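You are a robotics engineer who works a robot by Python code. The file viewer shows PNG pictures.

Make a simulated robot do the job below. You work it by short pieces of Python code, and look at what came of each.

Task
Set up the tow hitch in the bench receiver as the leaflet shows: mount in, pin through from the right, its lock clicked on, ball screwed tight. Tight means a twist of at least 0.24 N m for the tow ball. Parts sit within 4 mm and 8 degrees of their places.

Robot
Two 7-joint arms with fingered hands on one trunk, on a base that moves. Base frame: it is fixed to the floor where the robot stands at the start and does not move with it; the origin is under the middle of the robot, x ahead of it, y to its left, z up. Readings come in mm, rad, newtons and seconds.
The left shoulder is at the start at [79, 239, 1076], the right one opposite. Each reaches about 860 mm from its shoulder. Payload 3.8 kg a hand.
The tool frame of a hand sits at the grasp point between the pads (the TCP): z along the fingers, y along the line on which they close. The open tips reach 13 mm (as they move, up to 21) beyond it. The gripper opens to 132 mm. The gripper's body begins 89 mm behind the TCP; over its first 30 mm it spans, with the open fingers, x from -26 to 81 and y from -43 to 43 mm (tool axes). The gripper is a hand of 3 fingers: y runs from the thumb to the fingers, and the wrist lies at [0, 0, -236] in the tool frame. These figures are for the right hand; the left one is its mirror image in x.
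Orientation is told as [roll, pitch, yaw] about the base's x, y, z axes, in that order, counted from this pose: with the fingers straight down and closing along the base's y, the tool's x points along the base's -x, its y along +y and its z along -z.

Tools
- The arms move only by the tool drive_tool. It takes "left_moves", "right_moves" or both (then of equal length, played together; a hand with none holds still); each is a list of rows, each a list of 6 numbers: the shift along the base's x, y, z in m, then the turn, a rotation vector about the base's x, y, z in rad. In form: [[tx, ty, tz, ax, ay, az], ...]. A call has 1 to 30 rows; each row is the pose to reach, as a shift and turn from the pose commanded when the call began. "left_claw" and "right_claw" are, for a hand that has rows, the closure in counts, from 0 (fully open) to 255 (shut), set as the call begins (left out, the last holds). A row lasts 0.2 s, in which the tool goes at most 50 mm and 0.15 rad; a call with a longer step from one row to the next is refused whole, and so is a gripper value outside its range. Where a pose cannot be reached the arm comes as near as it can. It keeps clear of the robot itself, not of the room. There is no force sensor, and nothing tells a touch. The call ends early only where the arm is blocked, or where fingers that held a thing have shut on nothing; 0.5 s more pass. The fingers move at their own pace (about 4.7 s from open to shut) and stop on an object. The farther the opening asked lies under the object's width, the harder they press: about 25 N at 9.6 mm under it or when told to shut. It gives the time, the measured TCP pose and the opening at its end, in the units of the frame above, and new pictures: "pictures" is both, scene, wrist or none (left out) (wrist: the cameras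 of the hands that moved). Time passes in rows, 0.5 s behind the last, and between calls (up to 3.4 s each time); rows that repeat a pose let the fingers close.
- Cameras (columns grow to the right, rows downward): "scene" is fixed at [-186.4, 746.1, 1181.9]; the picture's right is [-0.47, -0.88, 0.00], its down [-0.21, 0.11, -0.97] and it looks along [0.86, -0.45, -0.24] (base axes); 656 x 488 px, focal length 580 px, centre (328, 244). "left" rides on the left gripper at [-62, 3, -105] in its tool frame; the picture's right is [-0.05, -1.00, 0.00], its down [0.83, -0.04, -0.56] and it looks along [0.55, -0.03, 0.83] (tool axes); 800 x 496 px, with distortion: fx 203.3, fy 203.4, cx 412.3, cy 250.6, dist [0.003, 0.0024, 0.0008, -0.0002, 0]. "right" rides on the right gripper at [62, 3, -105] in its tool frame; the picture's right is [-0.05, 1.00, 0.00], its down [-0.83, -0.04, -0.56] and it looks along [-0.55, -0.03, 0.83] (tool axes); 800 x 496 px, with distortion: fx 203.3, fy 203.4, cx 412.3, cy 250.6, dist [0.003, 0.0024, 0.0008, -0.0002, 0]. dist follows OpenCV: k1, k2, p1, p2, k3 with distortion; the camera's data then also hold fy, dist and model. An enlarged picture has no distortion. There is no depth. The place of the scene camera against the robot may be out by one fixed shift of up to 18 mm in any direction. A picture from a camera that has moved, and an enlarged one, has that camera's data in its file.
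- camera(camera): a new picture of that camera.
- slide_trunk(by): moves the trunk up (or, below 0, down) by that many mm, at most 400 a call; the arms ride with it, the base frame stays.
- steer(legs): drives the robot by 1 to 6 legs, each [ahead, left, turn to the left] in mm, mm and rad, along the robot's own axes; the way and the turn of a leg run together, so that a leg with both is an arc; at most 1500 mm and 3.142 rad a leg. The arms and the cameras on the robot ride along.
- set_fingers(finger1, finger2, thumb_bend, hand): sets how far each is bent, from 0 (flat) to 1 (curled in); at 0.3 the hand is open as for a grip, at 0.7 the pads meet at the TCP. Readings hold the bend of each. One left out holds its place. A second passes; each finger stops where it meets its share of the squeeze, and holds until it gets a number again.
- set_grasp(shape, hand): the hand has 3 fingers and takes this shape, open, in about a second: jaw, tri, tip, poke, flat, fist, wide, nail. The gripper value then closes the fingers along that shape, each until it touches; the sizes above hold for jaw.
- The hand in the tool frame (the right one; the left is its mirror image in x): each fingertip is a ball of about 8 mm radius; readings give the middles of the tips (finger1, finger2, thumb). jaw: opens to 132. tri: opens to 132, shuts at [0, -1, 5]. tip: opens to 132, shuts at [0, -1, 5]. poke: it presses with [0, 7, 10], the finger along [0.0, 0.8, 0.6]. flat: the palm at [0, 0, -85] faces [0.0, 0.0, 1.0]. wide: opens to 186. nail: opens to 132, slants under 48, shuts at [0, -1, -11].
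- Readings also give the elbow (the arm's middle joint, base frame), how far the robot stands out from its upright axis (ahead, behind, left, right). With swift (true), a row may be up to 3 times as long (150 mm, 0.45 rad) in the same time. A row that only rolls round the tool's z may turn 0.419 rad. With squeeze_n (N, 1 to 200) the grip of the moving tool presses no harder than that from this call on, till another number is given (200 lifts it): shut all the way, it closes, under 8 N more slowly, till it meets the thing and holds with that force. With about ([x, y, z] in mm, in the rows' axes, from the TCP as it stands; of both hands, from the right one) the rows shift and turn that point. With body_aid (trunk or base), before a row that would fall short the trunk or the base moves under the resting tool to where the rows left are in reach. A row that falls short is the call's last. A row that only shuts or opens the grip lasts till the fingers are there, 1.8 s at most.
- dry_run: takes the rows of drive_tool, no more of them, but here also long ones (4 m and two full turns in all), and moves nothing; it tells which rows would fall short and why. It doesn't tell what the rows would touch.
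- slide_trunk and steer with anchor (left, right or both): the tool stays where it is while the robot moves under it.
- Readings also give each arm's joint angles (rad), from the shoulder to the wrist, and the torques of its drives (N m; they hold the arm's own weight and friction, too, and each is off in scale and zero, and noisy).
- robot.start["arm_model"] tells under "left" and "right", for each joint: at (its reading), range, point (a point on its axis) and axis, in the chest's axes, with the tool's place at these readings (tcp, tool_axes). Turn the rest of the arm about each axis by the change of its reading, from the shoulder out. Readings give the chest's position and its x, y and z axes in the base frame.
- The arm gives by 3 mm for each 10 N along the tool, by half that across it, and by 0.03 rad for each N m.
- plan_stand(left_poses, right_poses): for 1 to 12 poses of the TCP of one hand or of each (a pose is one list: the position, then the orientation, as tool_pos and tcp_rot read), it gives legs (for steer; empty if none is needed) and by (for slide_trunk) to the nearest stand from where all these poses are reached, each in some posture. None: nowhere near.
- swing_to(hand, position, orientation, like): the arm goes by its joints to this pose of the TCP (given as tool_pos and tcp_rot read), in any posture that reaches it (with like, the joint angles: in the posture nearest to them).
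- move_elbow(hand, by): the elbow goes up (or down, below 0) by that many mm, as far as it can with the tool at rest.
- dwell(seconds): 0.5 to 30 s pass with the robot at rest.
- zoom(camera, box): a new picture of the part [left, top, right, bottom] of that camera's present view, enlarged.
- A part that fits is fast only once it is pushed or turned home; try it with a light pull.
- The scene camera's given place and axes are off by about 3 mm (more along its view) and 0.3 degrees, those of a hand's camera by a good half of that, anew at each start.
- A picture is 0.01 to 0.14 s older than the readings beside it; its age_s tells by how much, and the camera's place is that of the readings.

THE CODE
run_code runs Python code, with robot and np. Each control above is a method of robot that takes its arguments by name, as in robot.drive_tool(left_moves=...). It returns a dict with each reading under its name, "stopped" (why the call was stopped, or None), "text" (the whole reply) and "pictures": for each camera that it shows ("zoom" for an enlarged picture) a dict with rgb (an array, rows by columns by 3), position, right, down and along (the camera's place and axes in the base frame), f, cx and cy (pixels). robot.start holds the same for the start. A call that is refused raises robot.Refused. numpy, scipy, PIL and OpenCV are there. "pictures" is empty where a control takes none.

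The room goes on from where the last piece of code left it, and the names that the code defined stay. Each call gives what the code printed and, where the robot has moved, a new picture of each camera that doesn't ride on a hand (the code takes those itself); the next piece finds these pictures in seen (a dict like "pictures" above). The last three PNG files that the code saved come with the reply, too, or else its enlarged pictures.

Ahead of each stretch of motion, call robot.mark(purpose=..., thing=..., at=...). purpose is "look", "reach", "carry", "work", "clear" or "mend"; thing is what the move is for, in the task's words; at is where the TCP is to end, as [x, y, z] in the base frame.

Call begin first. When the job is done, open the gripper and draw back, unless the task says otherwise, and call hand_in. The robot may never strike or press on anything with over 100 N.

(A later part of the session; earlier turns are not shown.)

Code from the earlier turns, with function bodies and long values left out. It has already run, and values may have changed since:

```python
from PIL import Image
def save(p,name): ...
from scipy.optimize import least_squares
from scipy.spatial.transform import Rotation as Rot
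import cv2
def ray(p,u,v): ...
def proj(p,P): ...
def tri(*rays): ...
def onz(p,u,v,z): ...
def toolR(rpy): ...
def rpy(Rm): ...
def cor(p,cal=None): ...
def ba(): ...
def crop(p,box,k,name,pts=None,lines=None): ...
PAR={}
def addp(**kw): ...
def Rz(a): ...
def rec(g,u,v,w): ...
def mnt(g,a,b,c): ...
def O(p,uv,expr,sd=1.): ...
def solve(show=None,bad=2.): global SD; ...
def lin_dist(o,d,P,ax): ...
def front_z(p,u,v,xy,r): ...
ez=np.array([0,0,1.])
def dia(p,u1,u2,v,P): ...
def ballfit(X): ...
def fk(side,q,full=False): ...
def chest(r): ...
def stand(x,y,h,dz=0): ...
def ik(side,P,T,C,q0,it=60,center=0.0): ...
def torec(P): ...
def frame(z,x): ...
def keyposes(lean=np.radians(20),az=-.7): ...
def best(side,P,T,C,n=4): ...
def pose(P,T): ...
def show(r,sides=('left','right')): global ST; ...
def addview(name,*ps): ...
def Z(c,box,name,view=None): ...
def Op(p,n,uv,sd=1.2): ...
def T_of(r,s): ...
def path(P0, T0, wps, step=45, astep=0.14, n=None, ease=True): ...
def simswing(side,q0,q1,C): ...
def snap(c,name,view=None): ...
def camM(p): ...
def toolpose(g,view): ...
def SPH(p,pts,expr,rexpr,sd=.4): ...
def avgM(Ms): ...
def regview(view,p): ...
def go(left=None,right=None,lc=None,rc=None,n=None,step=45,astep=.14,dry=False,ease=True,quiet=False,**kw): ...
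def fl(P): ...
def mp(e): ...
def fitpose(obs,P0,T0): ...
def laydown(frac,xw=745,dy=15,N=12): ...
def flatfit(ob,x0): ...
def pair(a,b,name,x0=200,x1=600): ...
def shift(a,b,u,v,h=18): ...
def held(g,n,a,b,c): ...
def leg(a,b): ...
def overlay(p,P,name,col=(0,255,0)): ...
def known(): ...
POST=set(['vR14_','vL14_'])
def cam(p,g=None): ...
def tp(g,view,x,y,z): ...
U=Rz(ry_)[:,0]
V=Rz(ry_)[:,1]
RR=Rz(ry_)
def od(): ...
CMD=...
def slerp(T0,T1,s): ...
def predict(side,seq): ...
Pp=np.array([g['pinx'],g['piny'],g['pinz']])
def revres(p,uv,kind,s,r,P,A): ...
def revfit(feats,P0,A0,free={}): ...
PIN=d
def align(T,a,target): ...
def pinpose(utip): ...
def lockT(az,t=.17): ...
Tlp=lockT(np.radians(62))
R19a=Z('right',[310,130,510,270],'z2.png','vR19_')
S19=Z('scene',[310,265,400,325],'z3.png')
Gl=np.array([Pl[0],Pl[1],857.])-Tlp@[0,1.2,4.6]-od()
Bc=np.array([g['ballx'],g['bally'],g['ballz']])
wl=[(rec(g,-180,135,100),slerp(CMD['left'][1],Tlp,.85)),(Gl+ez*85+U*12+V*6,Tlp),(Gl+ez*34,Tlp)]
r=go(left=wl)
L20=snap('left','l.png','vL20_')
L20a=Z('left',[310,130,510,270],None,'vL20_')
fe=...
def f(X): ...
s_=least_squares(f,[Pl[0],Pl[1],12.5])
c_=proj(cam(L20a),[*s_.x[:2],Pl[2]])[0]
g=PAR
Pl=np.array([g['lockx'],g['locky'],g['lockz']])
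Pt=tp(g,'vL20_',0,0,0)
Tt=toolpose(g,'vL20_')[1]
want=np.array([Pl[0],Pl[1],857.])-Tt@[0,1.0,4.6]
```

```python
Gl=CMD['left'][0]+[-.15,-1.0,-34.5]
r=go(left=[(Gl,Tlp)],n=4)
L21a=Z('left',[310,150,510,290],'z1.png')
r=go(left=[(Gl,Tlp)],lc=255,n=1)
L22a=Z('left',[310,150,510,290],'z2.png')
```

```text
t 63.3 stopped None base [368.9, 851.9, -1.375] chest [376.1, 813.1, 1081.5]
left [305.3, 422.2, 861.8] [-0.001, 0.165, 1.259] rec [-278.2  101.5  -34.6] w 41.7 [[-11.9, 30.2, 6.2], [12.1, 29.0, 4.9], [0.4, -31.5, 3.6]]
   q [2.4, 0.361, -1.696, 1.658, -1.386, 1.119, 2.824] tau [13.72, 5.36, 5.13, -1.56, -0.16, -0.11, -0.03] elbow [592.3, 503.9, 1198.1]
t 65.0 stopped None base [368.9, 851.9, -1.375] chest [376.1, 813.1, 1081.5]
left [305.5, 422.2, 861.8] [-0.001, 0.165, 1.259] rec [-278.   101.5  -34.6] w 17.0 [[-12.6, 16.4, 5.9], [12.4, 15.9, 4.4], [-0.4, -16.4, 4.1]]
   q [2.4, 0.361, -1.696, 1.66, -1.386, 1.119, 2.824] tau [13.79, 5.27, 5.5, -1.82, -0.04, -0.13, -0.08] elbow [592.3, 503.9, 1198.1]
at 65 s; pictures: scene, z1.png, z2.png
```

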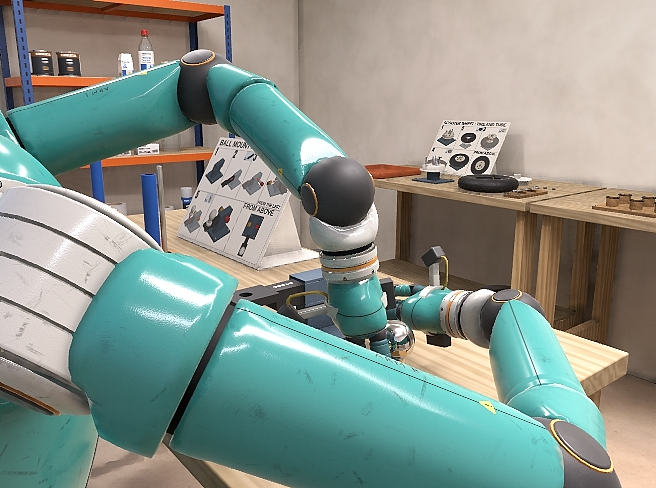

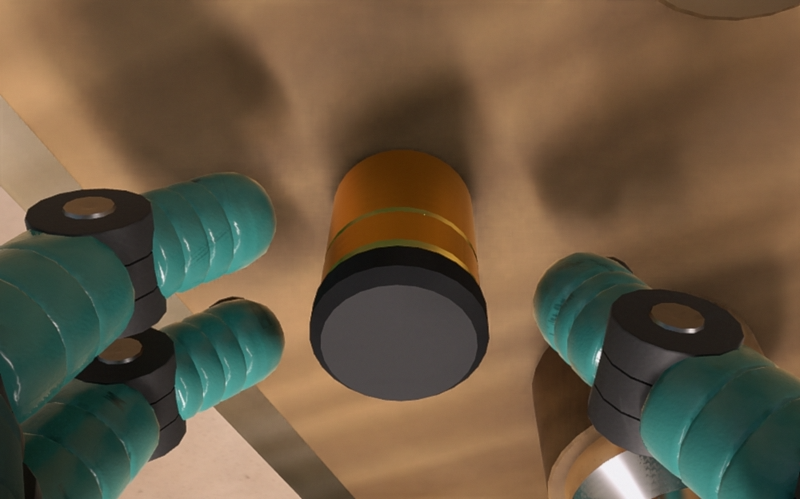

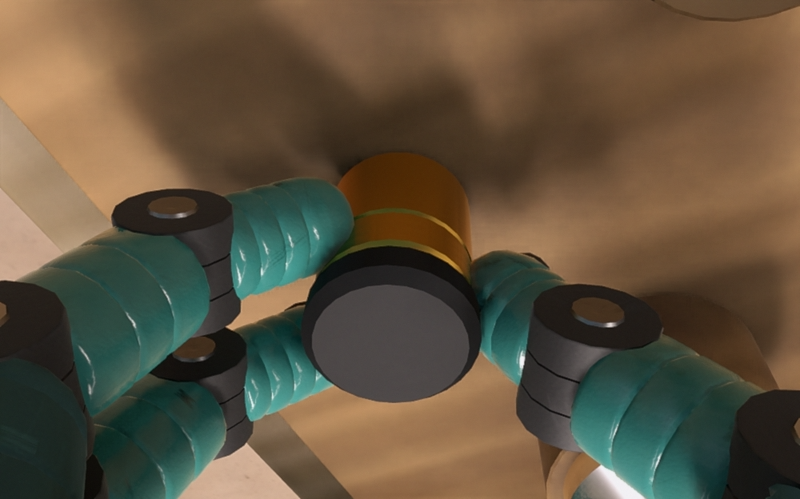

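```python
roll=np.radians(30); cdir=V*np.cos(roll)+ez*np.sin(roll)
Tli=frame(-U*np.cos(.17)-cdir*np.sin(.17),-cdir)
wl=[(Gl+ez*40,Tlp),(rec(g,-245,122,75),slerp(Tlp,Tli,.04)),(rec(g,-60,70,105),slerp(Tlp,Tli,.42)),(rec(g,88,-45,58),slerp(Tlp,Tli,.9))]
rows=predict('left',wl+[(rec(g,86,-54,0),Tli),(rec(g,48,-54,0),Tli)]); print(robot.dry_run(left_moves=rows)['text'])
```

```text
[-280.  101.    5.] [ 2.45  0.39 -1.65  1.65 -1.33  1.17  2.8 ] 0.0 elbow [ 25. 137. 324.] wrist [-262.  136.  237.]
[-245.  122.   75.] [ 2.53  0.59 -1.55  1.81 -1.22  1.22  2.83] 0.0 elbow [ 80. 148. 362.] wrist [-214.  151.  307.]
[-60.  70. 105.] [ 2.13  1.41 -1.4   2.03 -0.88  1.    2.45] 0.0 elbow [335. 226. 287.] wrist [ 86.  61. 291.]
[ 88. -45.  58.] [ 1.51  1.47 -1.29  1.42 -0.01  1.14  1.76] 0.0 elbow [375. 256. 192.] wrist [318. -26. 109.]
[ 86. -54.   0.] [ 1.35  1.36 -1.28  1.33  0.15  1.14  1.64] 0.0 elbow [367. 247. 146.] wrist [319. -19.  20.]
[ 48. -54.   0.] [ 1.37  1.33 -1.28  1.41  0.15  1.03  1.64] 0.0 elbow [362. 241. 144.] wrist [281. -19.  20.]
every row is in reach
left fingertips at the last pose, as now bent (base frame): [[647.0, 330.0, 917.0], [656.0, 312.0, 905.0], [650.0, 338.0, 882.0]]
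at 65 s; pictures: scene
```

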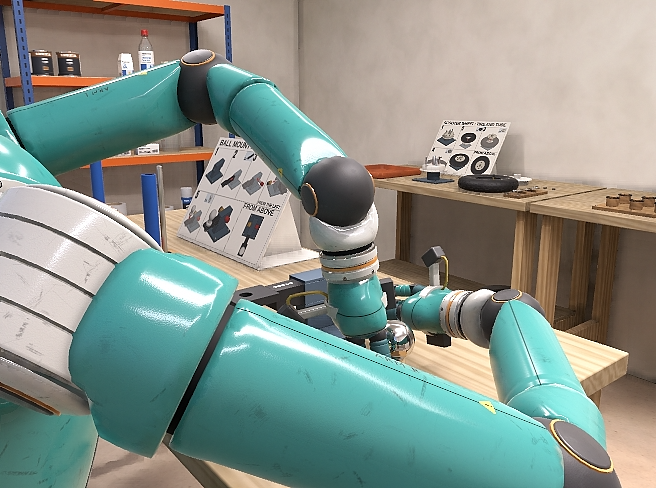

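```python
robot.mark(purpose='carry',thing='lock',at=fl(rec(g,86,-54,0)))
wl[-1]=(rec(g,90,-50,45),slerp(Tlp,Tli,.97))
r=go(left=wl); show(r,('right',)); print(torec(r['left_elbow']))
POST.update(['vL23_','vR23_'])
L23=snap('left','l.png','vL23_'); L23a=Z('left',[310,150,510,290],None,'vL23_'); R23a=Z('right',[310,130,510,270],None,'vR23_'); R23b=Z('right',[330,70,470,160],'z2.png','vR23_'); regview('vL23_',L23); regview('vR23_',R23a)
S23=Z('scene',[310,265,400,325],None); S23b=Z('scene',[255,220,350,290],'z3.png')
print(shift(S19,S23,225,200),shift(R19a,R23a,412,178),shift(R19a,R23a,176,100),shift(L22a,L23a,405,160),shift(L22a,L23a,390,395))
```

```text
t 70.2 stopped None base [368.9, 851.9, -1.375] chest [376.1, 813.8, 1083.4]
left [698.0, 343.5, 943.8] [1.439, -0.48, 1.941] rec [ 92.9 -49.   47.4] w 16.3 [[-12.6, 16.4, 5.9], [12.4, 15.9, 4.4], [-0.4, -15.5, 4.0]]
   q [1.456, 1.436, -1.314, 1.379, 0.129, 1.155, 1.698] tau [11.49, 9.32, 6.2, 0.24, 1.0, 0.38, -0.04] elbow [916.8, 693.5, 1075.0]
t 70.2 stopped None base [368.9, 851.9, -1.375] chest [376.1, 813.8, 1083.4]
right [489.5, 299.1, 899.2] [-0.043, 1.397, -3.027] rec [-120.2  -53.8    2.8] w 15.2 [[12.8, 11.9, 4.5], [-11.8, 13.6, 5.4], [0.0, -16.2, 3.0]]
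   q [1.258, 0.838, -0.757, 1.47, 2.379, -0.827, 0.246] tau [15.01, 6.75, 7.64, 3.65, 0.92, 0.05, -0.19] elbow [37.6, 459.6, 938.8]
[373.157 254.038 178.641]
[-0.165  3.018] [0.456 0.38 ] [-0.871 -2.367] [ 86.068 171.128] [ 6.947 -0.181]
at 70 s; pictures: scene, l.png, z2.png, z3.png
```

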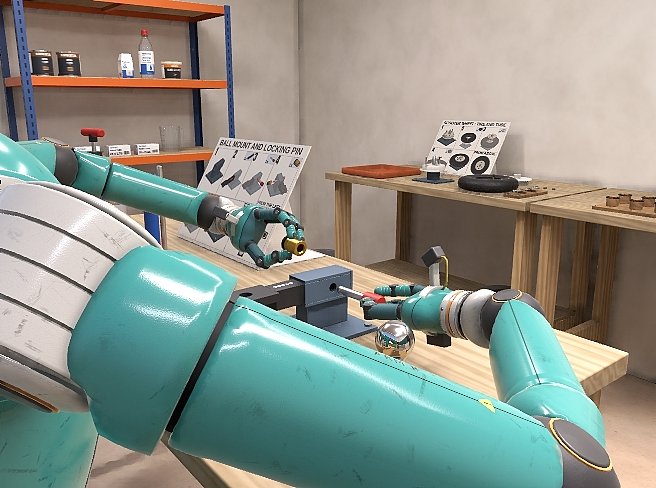

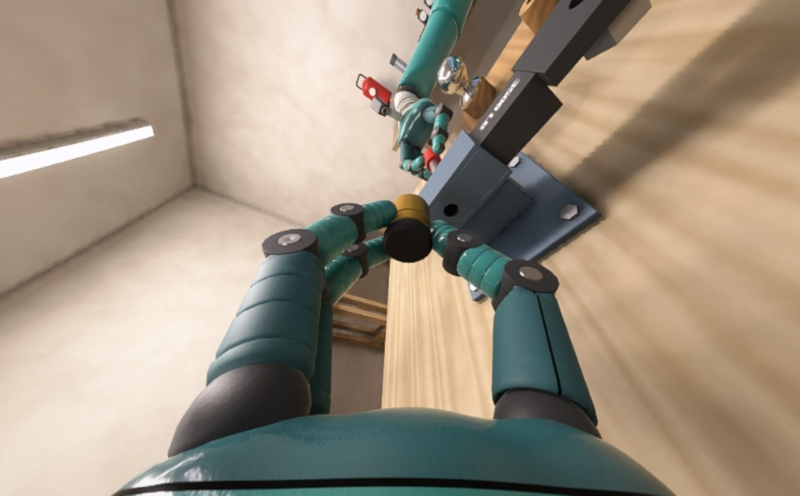

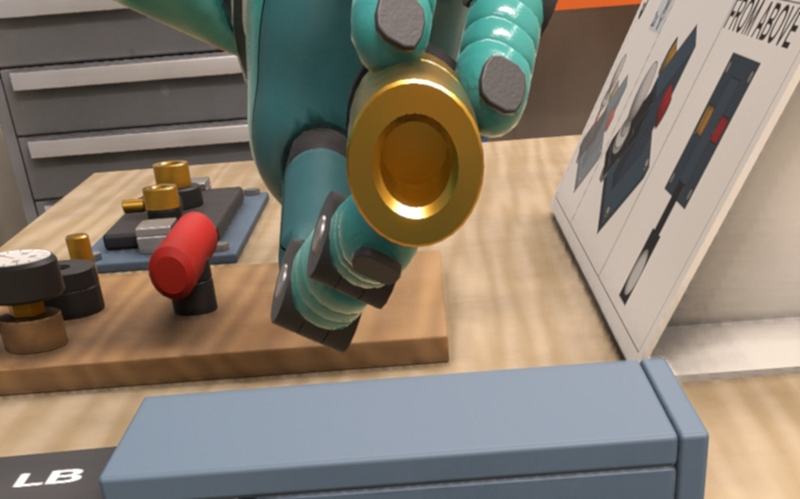

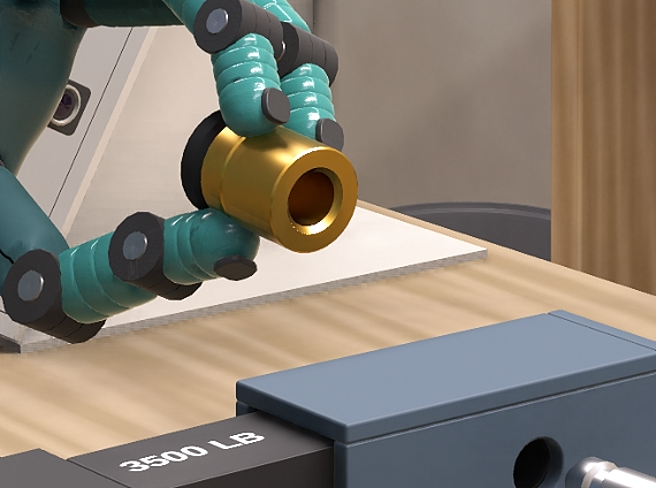

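```python
L23b=Z('left',[370,120,610,270],'z1.png','vL23_'); save(R23a,'z2.png'); crop(S23,(130,140,580,330),2,'z3.png')
```

```text
at 70 s; pictures: z1.png, z2.png, z3.png
```

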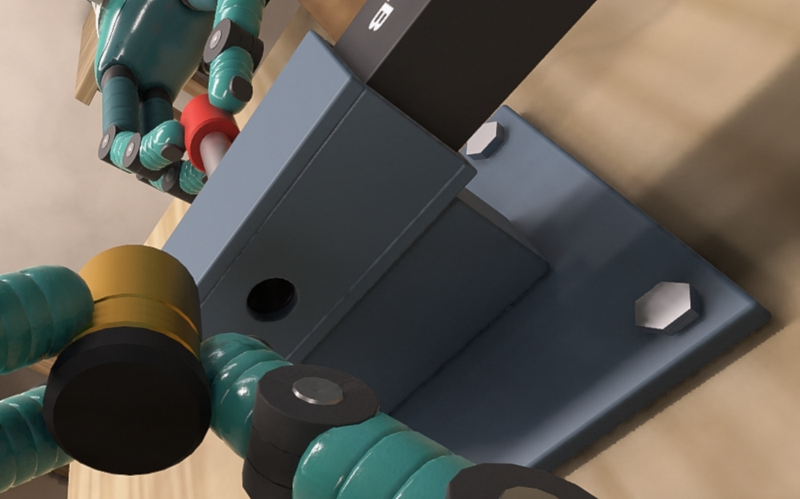

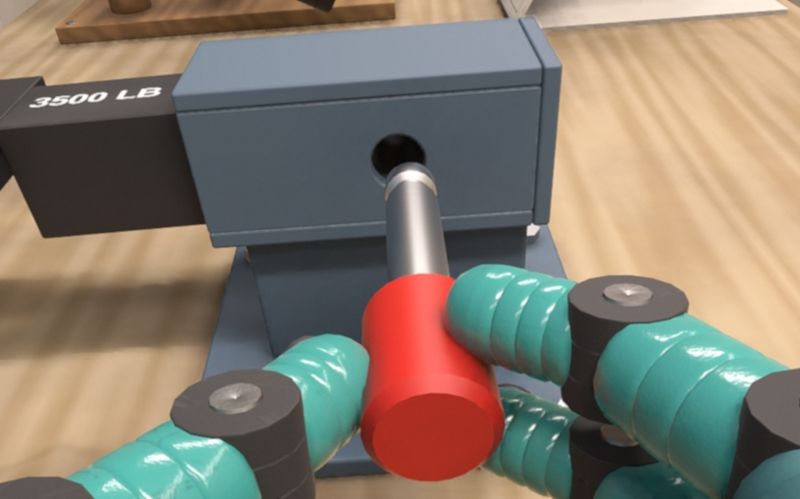

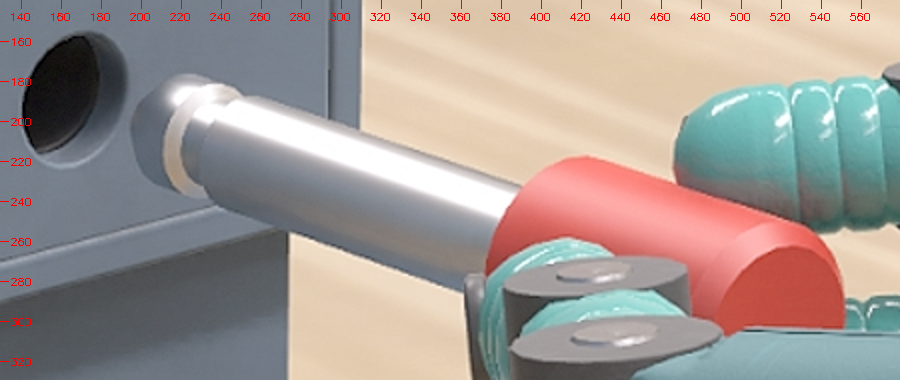

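```python
for uv,e in [((172.5,95.5),'-rW/2,0,rH/2'),((200.5,42),'rW/2,0,rH/2'),((213,247.5),'-rW/2,0,-rH/2'),((562,65.5),'-rW/2,-rL-rt,rH/2'),((549.5,223),'-rW/2,-rL-rt,-rH/2'),((535,16),'rW/2,-rL-rt,rH/2'),((399,162.3),'-rW/2,-rdh,0'),((542.5,67),'-rW/2,-rL,rH/2')]: O(R23a,uv,f'rec(g,{e})',1)
for uv,e in [((102,483),'-rW/2,0,rH/2'),((144,397.5),'rW/2,0,rH/2'),((709,432),'-rW/2,-rL-rt,rH/2'),((666,358),'rW/2,-rL-rt,rH/2')]: O(R23b,uv,f'rec(g,{e})',1.5)
for uv,e in [((311,29.5),'-rW/2,0,rH/2'),((353,74),'rW/2,0,rH/2'),((478,170),'rW/2,0,-rH/2'),((272,299.5),'rW/2,-rdh,0'),((663,305.5),'k3u,k3v,kw'),((481.5,138),'k1u,k1v,kw')]: O(L23b,uv,f'rec(g,{e})',1.2)
O(S23,(167,189),'rec(g,-rW/2,-rdh,0)',.7)
solve(show=['left','r','o','vL23','vR23']); g=PAR
for s_,v_ in (('left','vL23_'),('right','vR23_')): print(s_,'true-cmd',RR.T@(tp(g,v_,0,0,0)-CMD[s_][0]), RR.T@Rot.from_matrix(toolpose(g,v_)[1]@CMD[s_][1].T).as_rotvec())
fe=[(S23,(260,190.7),'side',76,'r'),(S23,(380,228.5),'side',38,'r'),(S23,(250,247),'side',76,'r'),(S23,(355,282.5),'side',40,'r'),(S23,(430,218.5),'side',28,11.5),(S23,(510,246),'side',6,11.5),(S23,(211,210),'rim',PIN['g1'],'r'),(S23,(525,261),'rim',0,9.6),(S23,(489.5,298),'rim',0,9.6),(S23,(384,239),'rim',PIN['hl'],11.5),
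(R23a,(434.5,437),'pt',0,0),(R23a,(385.5,205),'side',80,'r'),(R23a,(439,205),'side',80,'r'),(R23a,(387.5,275),'side',45,'r'),(R23a,(449,272),'side',45,'r'),(R23a,(412,162),'rim',PIN['g2'],'r'),(R23a,(412,180),'rim',PIN['g0'],'r'),(R23a,(425,274),'rim',PIN['hl'],11.5)]
pP,pA,d=revfit(fe,rec(g,-130,-55,0),U,dict(r=6.35)); print('pin top',torec(pP),'tip',torec(pP+pA*PIN['L']),RR.T@pA,d)
fe=[(S23b,uv,'rim',0,'rc') for uv in ((315,167),(315,235),(289.5,205),(343,195))]+[(S23b,(358,190),'rim',.5,'r'),(S23b,(305,252.5),'rim',.5,'r'),(S23b,(310,139.5),'side',8,'r'),(S23b,(270,240.5),'side',8,'r'),(S23b,(201,180),'rim','c0','r')]
fe+=[(R23b,uv,'rim',0,'rc') for uv in ((415,113),(417,220),(376,165),(458,168))]+[(R23b,(483.5,168),'rim',.5,'r'),(R23b,(418,247),'rim',.5,'r')]
fe+=[(L23b,(135,244),'rim',1,'r'),(L23b,(199,300),'side',8,'r'),(L23b,(211,395),'side',34,14.2),(L23b,(41.5,405),'side',34,14.2),(L23b,(128,326),'rim','c0',14.2),(L23b,(126,475.5),'rim','L',12.4)]
lP,lA,d=revfit(fe,rec(g,65,-50,45),U,dict(r=13.5,rc=8.5,c0=31,L=39)); print('lock face',torec(lP),RR.T@lA,d); LOCK=d
```

```text
cost 125.94016214147888 n 467
left0=0.2648±0.28, left1=1.713±0.26, left2=1.896±0.31, left3=-0.002044±0.0012, left4=-0.0007055±0.0012, left5=-0.001173±0.0011, right0=-1.937±0.32, right1=-0.2783±0.26, right2=1.143±0.35, right3=-0.0006028±0.0013, right4=-0.001974±0.0013, right5=-0.0006955±0.0011, rx=597.7±0.33, ry=374.6±0.31, ryaw=0.1883±0.0015, rz=895.4±0.28, rW=42.68±0.12, rH=42.34±0.12, rt=4.615±0.088, rL=91.78±0.15, rdh=54.77±0.12, rD=15.82±0.32, ox=0.9795±0.4, oy=0.07635±0.4, vL23_0=-0.6214±0.38, vL23_1=-1.181±0.4, vL23_2=0.6054±0.41, vL23_3=0.003372±0.0016, vL23_4=-0.001894±0.0016, vL23_5=-0.00188±0.0017, vR23_0=0.596±0.38, vR23_1=-0.9472±0.37, vR23_2=0.2999±0.39, vR23_3=0.0001955±0.0015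, vR23_4=0.001679±0.0016, vR23_5=0.0008624±0.0014
left true-cmd [ 3.201 -1.745  2.226] [-0.006  0.009 -0.006]
right true-cmd [ 2.464 -2.521 -0.143] [ 0.009  0.001 -0.004]
res [-2.7  0.1  0.4 -1.4  0.1 -0.8 -0.3  0.9 -2.2  2.   0.7  0.6 -0.3  1.2  0.7  0.3  1.9  0.5 -1.9 -0. ]
sd [0.189 0.122 0.145 0.002 0.003 0.075]
pin top [-129.276  -57.27     2.064] tip [-32.465 -56.873  -0.206] [ 1.     0.005 -0.023] {'r': np.float64(6.2713036870891905)}
res [ 0.8  2.1 -1.8 -1.2 -1.1  0.8 -1.   2.1 -0.9  2.4  0.3 -2.3 -1.3 -0.3  0.   0.5 -0.3  1.   1.7 -0.6  0.  -0.1 -0.   0.1  0.2]
sd [0.214 0.089 0.083 0.005 0.006 0.087 0.075 0.393 0.362]
lock face [ 62.502 -53.155  47.259] [ 0.998 -0.023  0.066] {'r': np.float64(13.182230355723693), 'rc': np.float64(8.36408577587917), 'c0': np.float64(31.382075835081373), 'L': np.float64(39.56417425451589)}
at 70 s; pictures: none, as the robot has not moved
```

```python
ry_=g['ryaw']; U=Rz(ry_)[:,0]; V=Rz(ry_)[:,1]; RR=Rz(ry_)
def rot_to(a,b):
    w=np.cross(a,b); return Rot.from_rotvec(w/np.linalg.norm(w)*np.arctan2(np.linalg.norm(w),a@b)).as_matrix()
def carryto(side,pt,ax,pt2,ax2):
    D=rot_to(ax,ax2); P,T=CMD[side]; return pt2+D@(P-pt),D@T
PR,TR=carryto('right',pP+pA*PIN['L'],pA,rec(g,0,-54.95,.35),U)   # pose with tip at u=0
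PLk,TLk=carryto('left',lP,lA,rec(g,0,-54.95,.35),U)   # pose with face at u=0
robot.mark(purpose='work',thing='pin',at=fl(PR+U*44.5))
r=go(right=[(PR-U*28,TR),(PR-U*22,TR),(PR-U*10,TR)],n=6)
S24=Z('scene',[310,265,400,325],'z1.png'); R24a=Z('right',[310,130,510,270],'z2.png'); print(shift(R23a,R24a,434,470),shift(R23a,R24a,410,275))
```

```text
t 71.7 stopped None base [368.9, 851.9, -1.375] chest [376.1, 813.8, 1083.3]
right [511.8, 304.7, 895.9] [-0.063, 1.417, -3.043] rec [-97.5 -52.6   0.5] w 15.2 [[12.8, 11.9, 4.5], [-11.8, 13.6, 5.4], [0.0, -16.2, 3.0]]
   q [1.262, 0.787, -0.766, 1.459, 2.36, -0.796, 0.246] tau [15.12, 6.13, 7.29, 3.6, 0.87, 0.07, -0.22] elbow [51.8, 459.4, 929.3]
[ 49.886 102.941] [-0.169 -0.28 ]
at 72 s; pictures: scene, z1.png, z2.png
```

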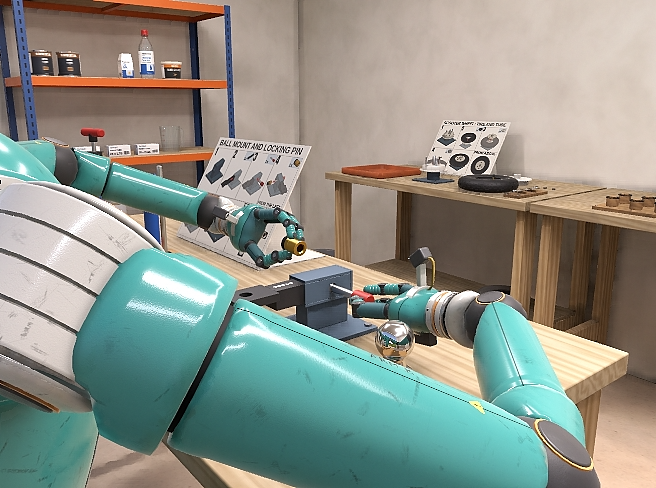

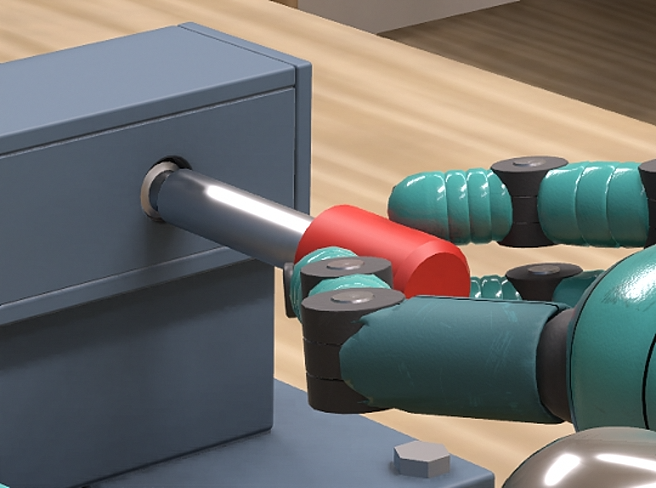

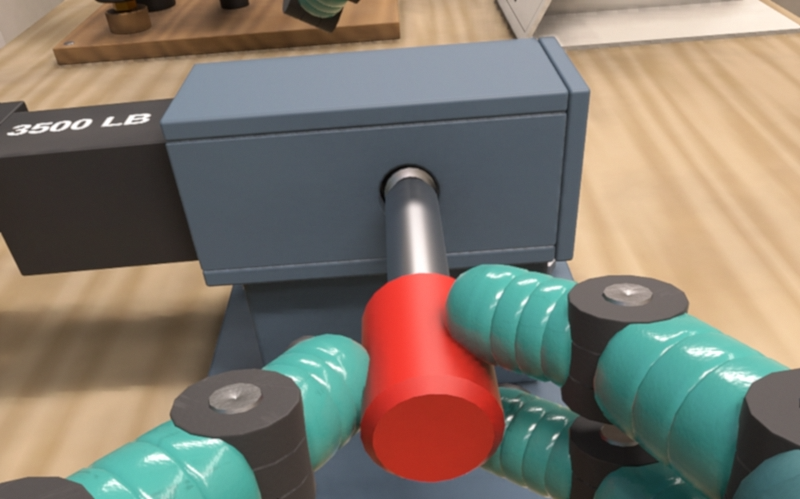

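```python
PR=PR+ez*.4
r=go(right=[(PR+U*45.5,TR)],left=[(PLk+U*57,TLk)],n=8)
POST.update(['vL25_','vR25_'])
S25=Z('scene',[280,245,400,325],'z1.png'); R25a=Z('right',[310,130,510,270],'z2.png','vR25_'); L25a=Z('left',[330,110,530,270],'z3.png','vL25_'); print(shift(R23a,R25a,434,400),shift(R23a,R25a,410,275))
```

```text
t 73.6 stopped None base [368.9, 851.9, -1.375] chest [374.7, 814.5, 1082.4]
left [690.2, 339.6, 894.1] [1.505, -0.49, 1.935] rec [ 84.3 -51.7  -1.3] w 16.3 [[-12.6, 16.4, 5.9], [12.4, 15.9, 4.4], [-0.4, -15.5, 4.0]]
   q [1.349, 1.346, -1.299, 1.319, 0.187, 1.161, 1.58] tau [11.77, 9.93, 6.12, 0.7, 0.91, 0.59, -0.02] elbow [911.1, 685.2, 1040.6]
right [563.7, 316.2, 896.0] [-0.068, 1.417, -3.049] rec [-44.3 -51.    0.6] w 15.2 [[12.8, 11.9, 4.5], [-11.8, 13.6, 5.4], [0.0, -16.2, 3.0]]
   q [1.339, 0.698, -0.843, 1.433, 2.323, -0.702, 0.288] tau [16.59, 3.76, 6.82, 4.33, 0.7, 0.04, -0.2] elbow [87.7, 447.6, 932.2]
[0.564 0.859] [  -4.024 -163.567]
at 74 s; pictures: scene, z1.png, z2.png, z3.png
```

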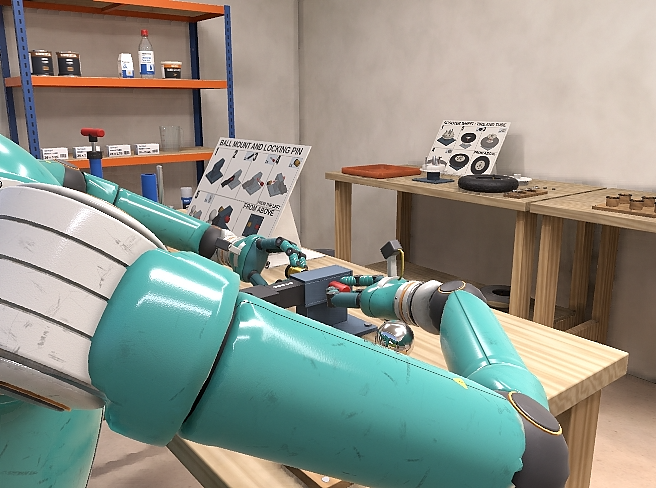

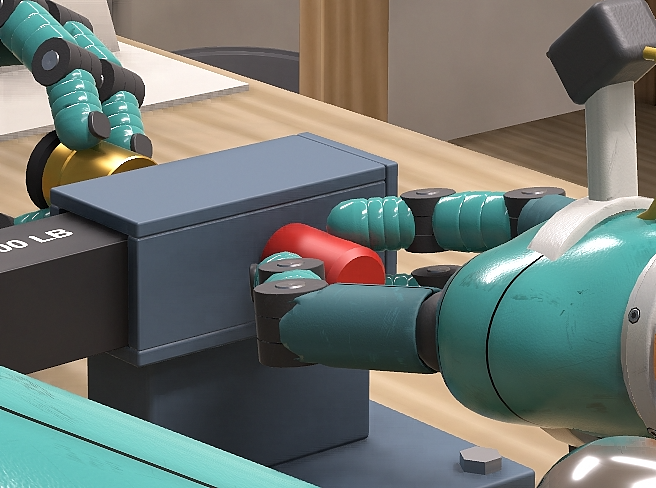

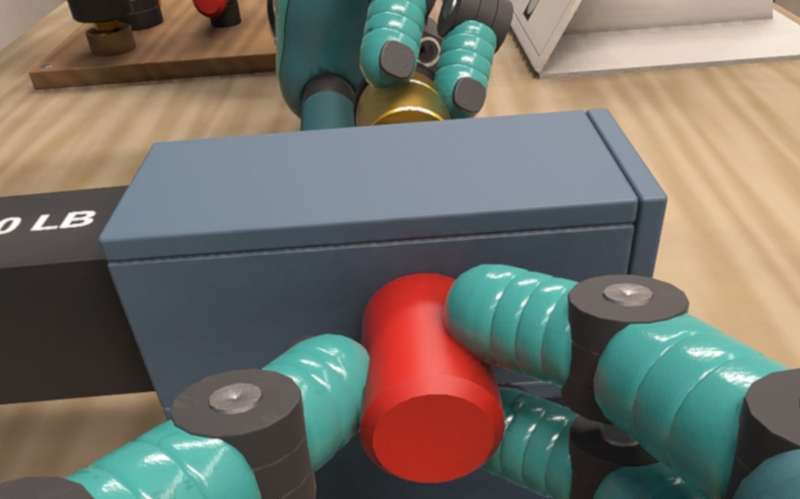

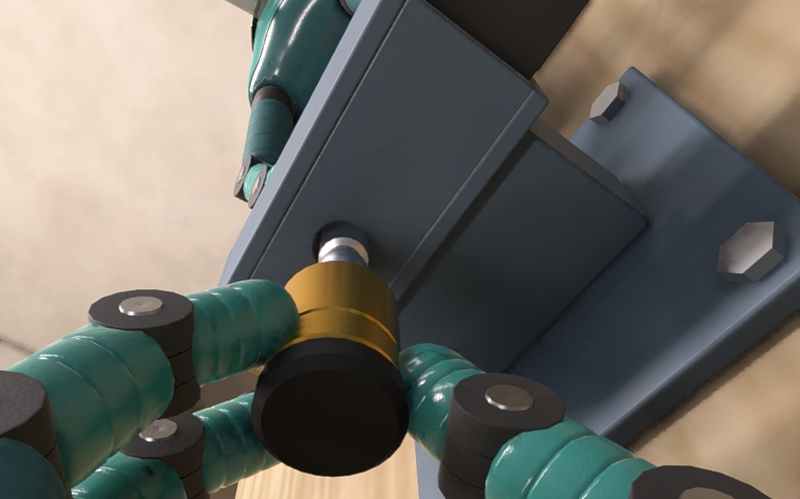

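```python
regview('vL25_',L25a); regview('vR25_',R25a)
for uv,e in [((550.5,100),'rW/2,0,-rH/2'),((746.5,251),'k3u,k3v,kw'),((604,101.5),'k1u,k1v,kw'),((342,247),'rW/2,-rdh,0'),((633,65.5),'-pW/2,pF,zt-rz+pT')]: O(L25a,uv,f'rec(g,{e})',1.3)
for uv,e in [((100,239),'-rW/2,0,rH/2'),((155,142),'rW/2,0,rH/2'),((667.5,197),'-rW/2,-rL-rt,rH/2'),((605,108.5),'rW/2,-rL-rt,rH/2'),((639.5,199),'-rW/2,-rL,rH/2')]: O(R25a,uv,f'rec(g,{e})',1.2)
solve(show=['vL25','vR25']); g=PAR
P23,T23=tp(g,'vL23_',0,0,0),toolpose(g,'vL23_')[1]; lockP,lockA=T23.T@(lP-P23),T23.T@lA
P25,T25=tp(g,'vL25_',0,0,0),toolpose(g,'vL25_')[1]; lP2,lA2=P25+T25@lockP,T25@lockA; print('lock by hand',torec(lP2),RR.T@lA2)
Pr23,Tr23=tp(g,'vR23_',0,0,0),toolpose(g,'vR23_')[1]; Pr25,Tr25=tp(g,'vR25_',0,0,0),toolpose(g,'vR25_')[1]
pP2=Pr25+Tr25@Tr23.T@(pP-Pr23); pA2=Tr25@Tr23.T@pA; print('pin head',torec(pP2+pA2*PIN['hl']),'tip',torec(pP2+pA2*PIN['L']))
fe=[(L25a,(338,261),'rim',1,13.3),(L25a,(396,310),'side',8,13.3),(L25a,(409,400),'side',34,14.2),(L25a,(251,410),'side',34,14.2),(L25a,(331,337.5),'rim',LOCK['c0'],14.2),(L25a,(329,476.5),'rim',LOCK['L'],12.4),(S25,(135,152.5),'side',8,13.3),(R25a,(408,106),'rim',.7,13.1),(R25a,(373,122),'rim',.7,13.1),(R25a,(441,118),'rim',.7,13.1)]
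lP3,lA3,_=revfit(fe,lP2,lA2); print('lock direct',torec(lP3),RR.T@lA3)
def circles(p,items,name,box=None,k=3):
    a=p['rgb']; box=box or (0,0,a.shape[1],a.shape[0]); a=cv2.resize(a[box[1]:box[3],box[0]:box[2]],None,fx=k,fy=k,interpolation=cv2.INTER_CUBIC); a=(255*(a/255.)**.7).astype(np.uint8)
    for P,A,s,r,col in items:
        e1=np.cross(A,[.3,.5,.8]);e1/=np.linalg.norm(e1);e2=np.cross(A,e1); t=np.linspace(0,2*np.pi,48)
        for u,v in proj(cam(p),P+A*s+r*(np.outer(np.cos(t),e1)+np.outer(np.sin(t),e2))): cv2.circle(a,(int((u-box[0]+.5)*k),int((v-box[1]+.5)*k)),1,col,-1)
    Image.fromarray(a).save(name)
G,Rd,Bl=(0,255,0),(255,0,0),(0,200,255)
its=[(pP2,pA2,PIN['g0'],6.3,G),(pP2,pA2,PIN['g2'],6.3,G),(lP2,lA2,.7,13.2,Rd),(rec(g,g['rW']/2,-g['rdh'],0),U,0,7.9,Bl)]
circles(L25a,its,'z1.png',(250,190,430,350),5); circles(R25a,its[2:3],'z2.png',(330,50,500,170),5)
```

```text
cost 135.74745465343767 n 487
vR25_0=0.4992±0.34, vR25_1=-0.5392±0.33, vR25_2=0.3404±0.34, vR25_3=0.000304±0.0017, vR25_4=0.002092±0.0017, vR25_5=-0.0002305±0.0015, vL25_0=-0.04031±0.36, vL25_1=-0.5284±0.37, vL25_2=0.1686±0.41, vL25_3=0.0009541±0.0016, vL25_4=-0.0003984±0.0017, vL25_5=-0.00183±0.0017
lock by hand [ 53.791 -54.596   0.155] [1.    0.    0.009]
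pin head [-22.982 -54.245  -0.306] tip [ 43.006 -53.95   -0.464]
res [-1.1 -0.9  0.9  0.9 -0.8 -1.5 -1.4  0.4  0.4 -0.4]
sd [0.326 0.209 0.132 0.006 0.008]
lock direct [ 54.339 -54.523   0.389] [ 1.     0.007 -0.   ]
at 74 s; pictures: z1.png, z2.png
```

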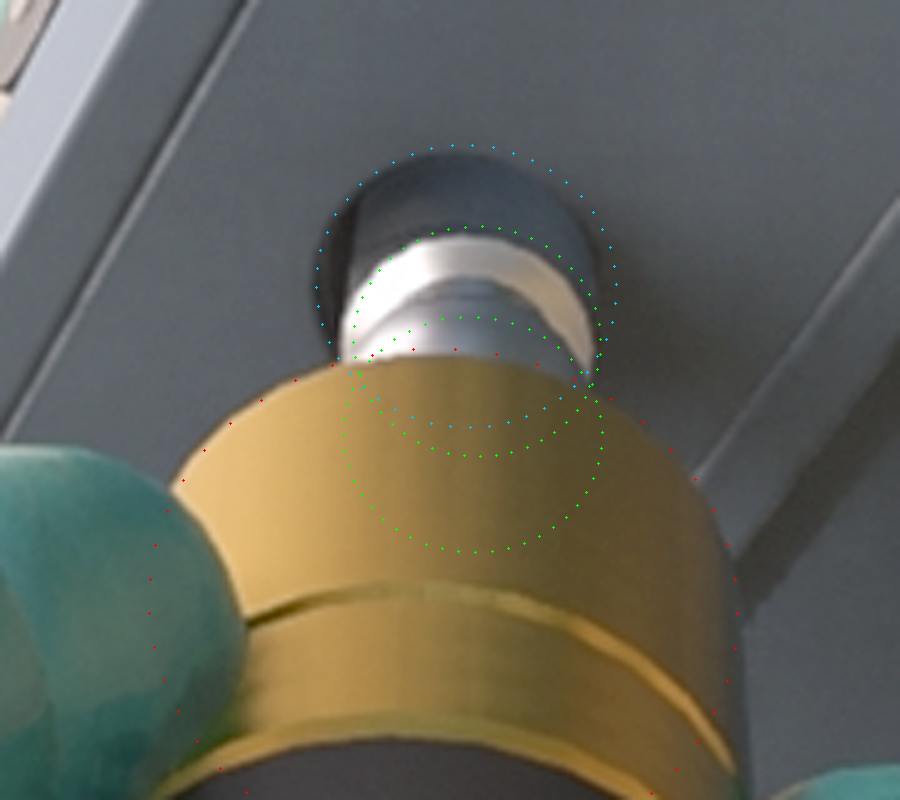

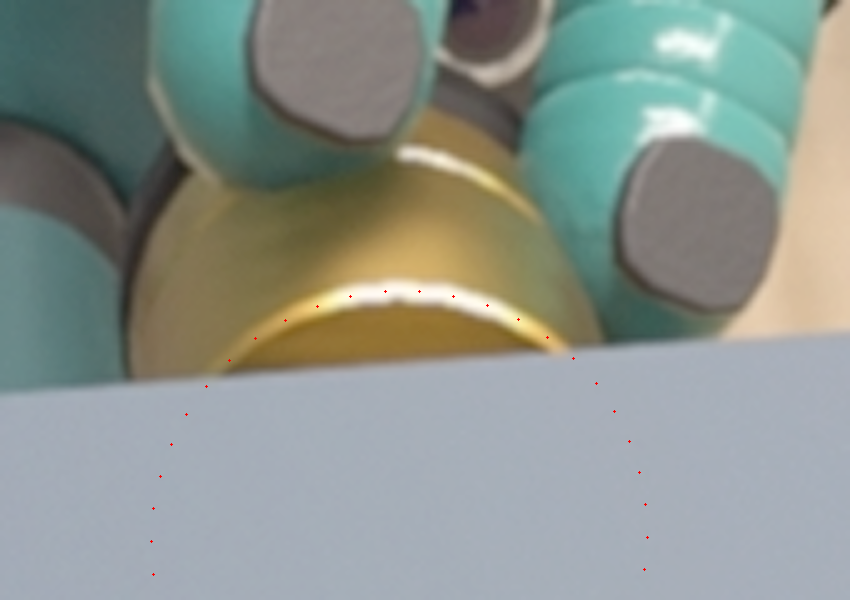

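```python
def force(side,r,tau0):
    C=chest(r); p,t,pts,axs=fk(side,r[side+'_joint angles'],True); J=np.cross(axs,p-pts)/1000
    w=1/np.array([.8,.8,.5,.4,.12,.12,.1]); F=np.linalg.lstsq(J*w[:,None],(np.array(r[side+'_joint torques'])-tau0)*w,rcond=None)[0]
    return (RR.T@C[1]@F).round(1)
tL0=np.array(ST['left_joint torques']); tR0=np.array(ST['right_joint torques'])
PLk=CMD['left'][0]-U*54.1+V*.1-ez*.5; PRin=CMD['right'][0]+U*2.5-V*.5
robot.mark(purpose='work',thing='lock',at=fl(PLk+U*21))
def lockpics(tag):
    a=Z('left',[330,110,530,270],'z3.png'); b=Z('right',[310,130,510,270],'z2.png'); return a,b
r=go(left=[(PLk+U*46,TLk),(PLk+U*30,TLk)],right=[(PRin,TR)],n=6)
print(force('left',r,tL0),force('right',r,tR0))
L26a,R26a=lockpics(26)
```

```text
t 75.3 stopped None base [368.9, 851.9, -1.375] chest [374.3, 814.4, 1082.4]
left [665.9, 336.2, 893.0] [1.505, -0.49, 1.935] rec [ 59.8 -50.5  -2.2] w 16.3 [[-12.6, 16.4, 5.9], [12.4, 15.9, 4.4], [-0.4, -15.5, 4.0]]
   q [1.354, 1.33, -1.292, 1.375, 0.185, 1.087, 1.574] tau [11.02, 8.3, 5.63, 0.54, 0.58, 0.86, -0.08] elbow [907.9, 683.9, 1037.5]
right [564.0, 314.1, 896.4] [-0.039, 1.422, -3.022] rec [-44.5 -53.2   1.2] w 15.2 [[12.8, 11.9, 4.5], [-11.8, 13.6, 5.4], [0.0, -16.2, 3.0]]
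   q [1.339, 0.693, -0.84, 1.428, 2.321, -0.703, 0.284] tau [17.62, 2.06, 7.14, 5.5, 1.02, 0.42, -0.13] elbow [91.1, 450.0, 927.6]
[-0.1  1.5 -0.9] [ 4.8 -1.   1.5]
at 75 s; pictures: scene, z3.png, z2.png
```

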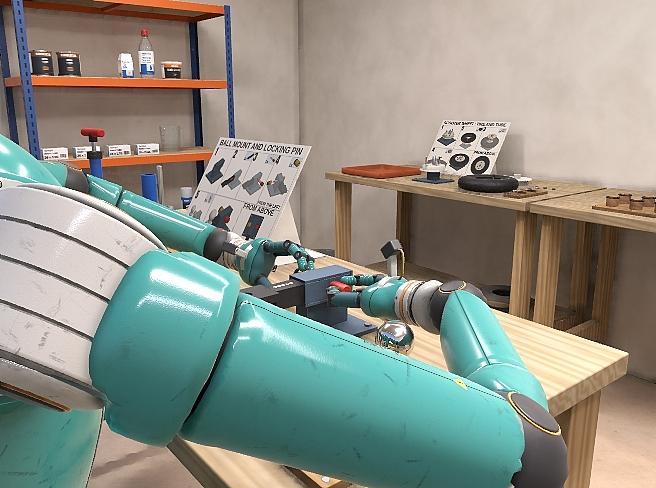

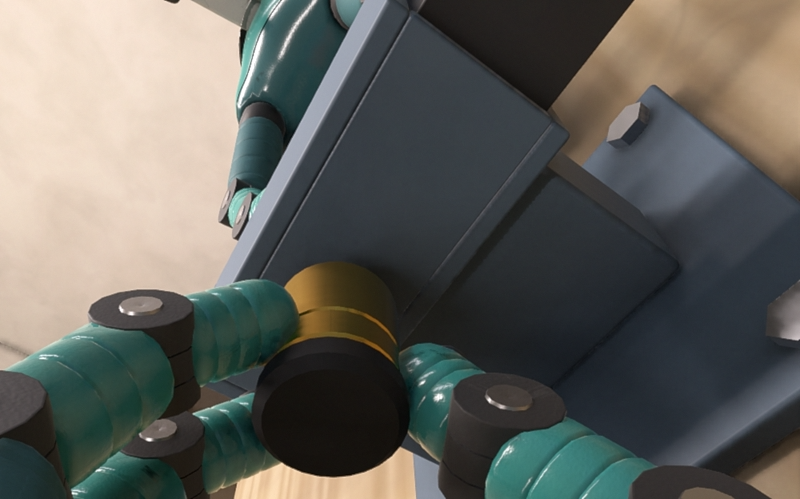

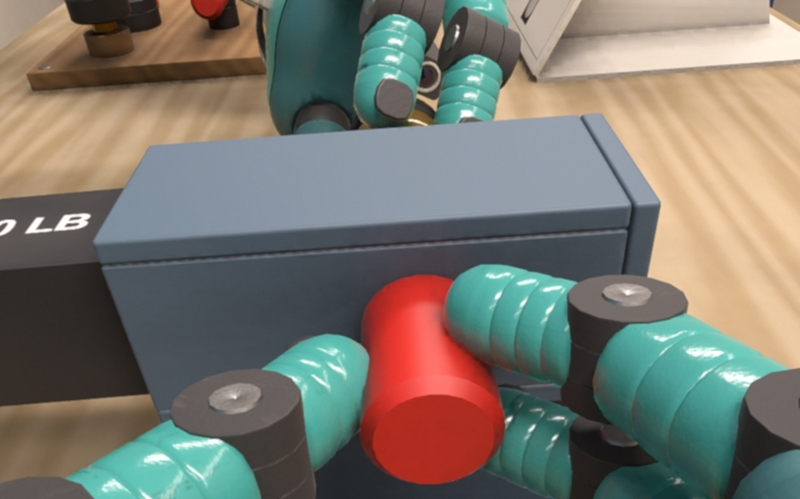

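```python
tL1=np.array(ST['left_joint torques'])
r=go(left=[(PLk+U*18.5-V*.3+ez*.2,TLk)],right=[(PRin+U*1.5,TR)],n=5)
print(force('left',r,tL1),force('right',r,tR0))
L27a,R27a=lockpics(27); S27=Z('scene',[280,245,400,325],'z1.png')
print(shift(L26a,L27a,345,312),shift(R26a,R27a,434,400))
```

```text
t 76.7 stopped None base [368.9, 851.9, -1.375] chest [374.9, 814.4, 1082.3]
left [660.1, 333.6, 892.3] [1.505, -0.489, 1.938] rec [ 53.6 -52.   -2.9] w 17.2 [[-11.3, 17.1, 5.0], [12.4, 15.9, 4.4], [0.0, -17.6, 3.8]]
   q [1.356, 1.328, -1.29, 1.396, 0.183, 1.059, 1.574] tau [12.5, 4.71, 6.21, 3.01, 0.55, 1.14, -0.03] elbow [907.1, 682.0, 1039.1]
right [564.1, 314.1, 896.2] [-0.037, 1.42, -3.024] rec [-44.4 -53.2   1. ] w 15.0 [[12.8, 11.9, 4.5], [-11.8, 13.6, 5.4], [0.0, -16.2, 3.0]]
   q [1.337, 0.695, -0.84, 1.431, 2.32, -0.703, 0.284] tau [17.97, 0.41, 6.88, 5.86, 1.1, 0.25, -0.2] elbow [91.1, 450.0, 927.6]
[-7.8 -0.1  0.1] [ 7.  -0.4  1.4]
[-3.403  1.579] [2.04  1.083]
at 77 s; pictures: scene, z3.png, z2.png, z1.png
```

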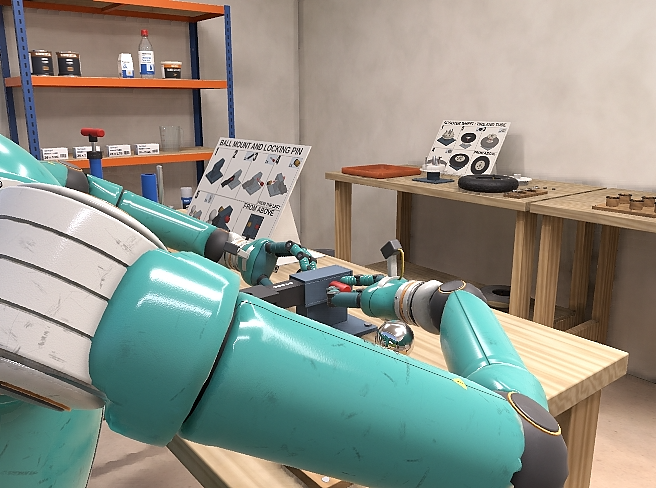

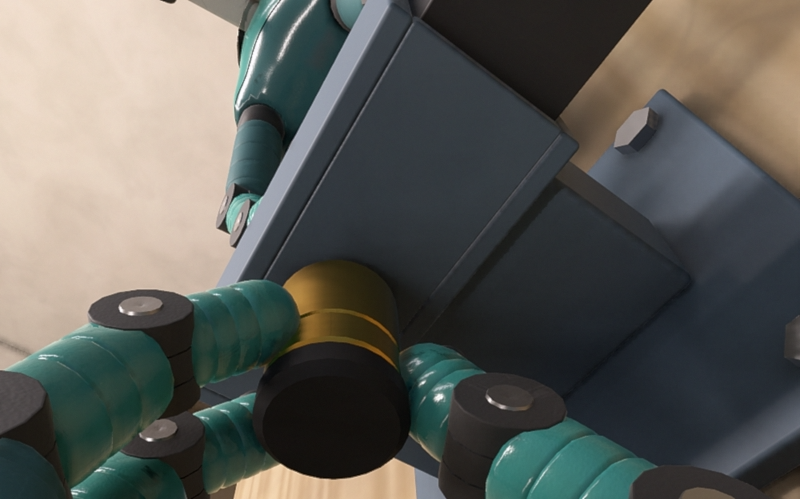

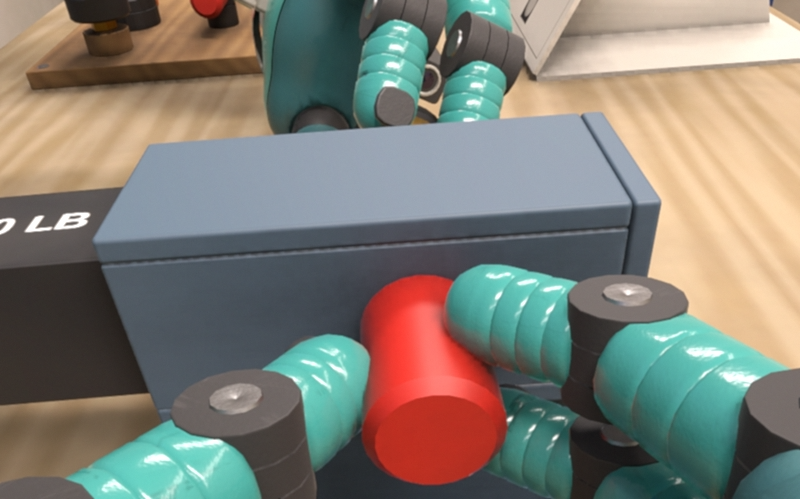

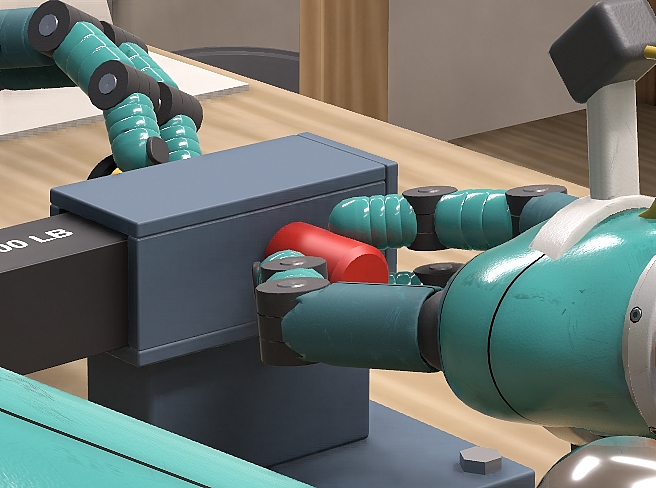

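```python
r=go(left=[(PLk+U*14.5-V*.3+ez*.2,TLk)],right=[(PRin+U*5.5,TR)],n=4)
print(force('left',r,tL1),force('right',r,tR0))
L28a,R28a=lockpics(28); S28=Z('scene',[280,245,400,325],'z1.png')
print(shift(L26a,L28a,345,312),shift(R26a,R28a,434,400),shift(S25,S27,370,255,10),shift(S25,S28,370,255,10),shift(S27,S28,157,150,10))
```

```text
t 77.8 stopped None base [368.9, 851.9, -1.375] chest [374.8, 814.8, 1082.4]
left [659.2, 334.4, 892.6] [1.503, -0.492, 1.943] rec [ 52.9 -51.   -2.6] w 16.6 [[-11.3, 17.1, 5.0], [11.9, 16.5, 3.5], [0.0, -17.6, 3.8]]
   q [1.354, 1.326, -1.288, 1.398, 0.185, 1.052, 1.573] tau [12.98, 1.39, 6.09, 5.34, 0.45, 1.08, -0.05] elbow [909.1, 683.5, 1037.3]
right [566.2, 313.7, 897.1] [-0.038, 1.418, -3.028] rec [-42.4 -54.    1.9] w 16.4 [[11.5, 11.4, 4.8], [-11.8, 13.6, 5.4], [0.4, -14.6, 1.3]]
   q [1.34, 0.693, -0.841, 1.428, 2.316, -0.702, 0.29] tau [18.56, -2.9, 6.08, 7.36, 1.07, 0.68, -0.18] elbow [92.0, 446.5, 928.1]
[-15.5  -1.1  -1.1] [16.4 -2.2  0.5]
[-6.506  2.605] [4.695 3.268] [ 3.785 -2.087] [ 5.836 -4.556] [1.49  2.024]
at 78 s; pictures: scene, z3.png, z2.png, z1.png
```

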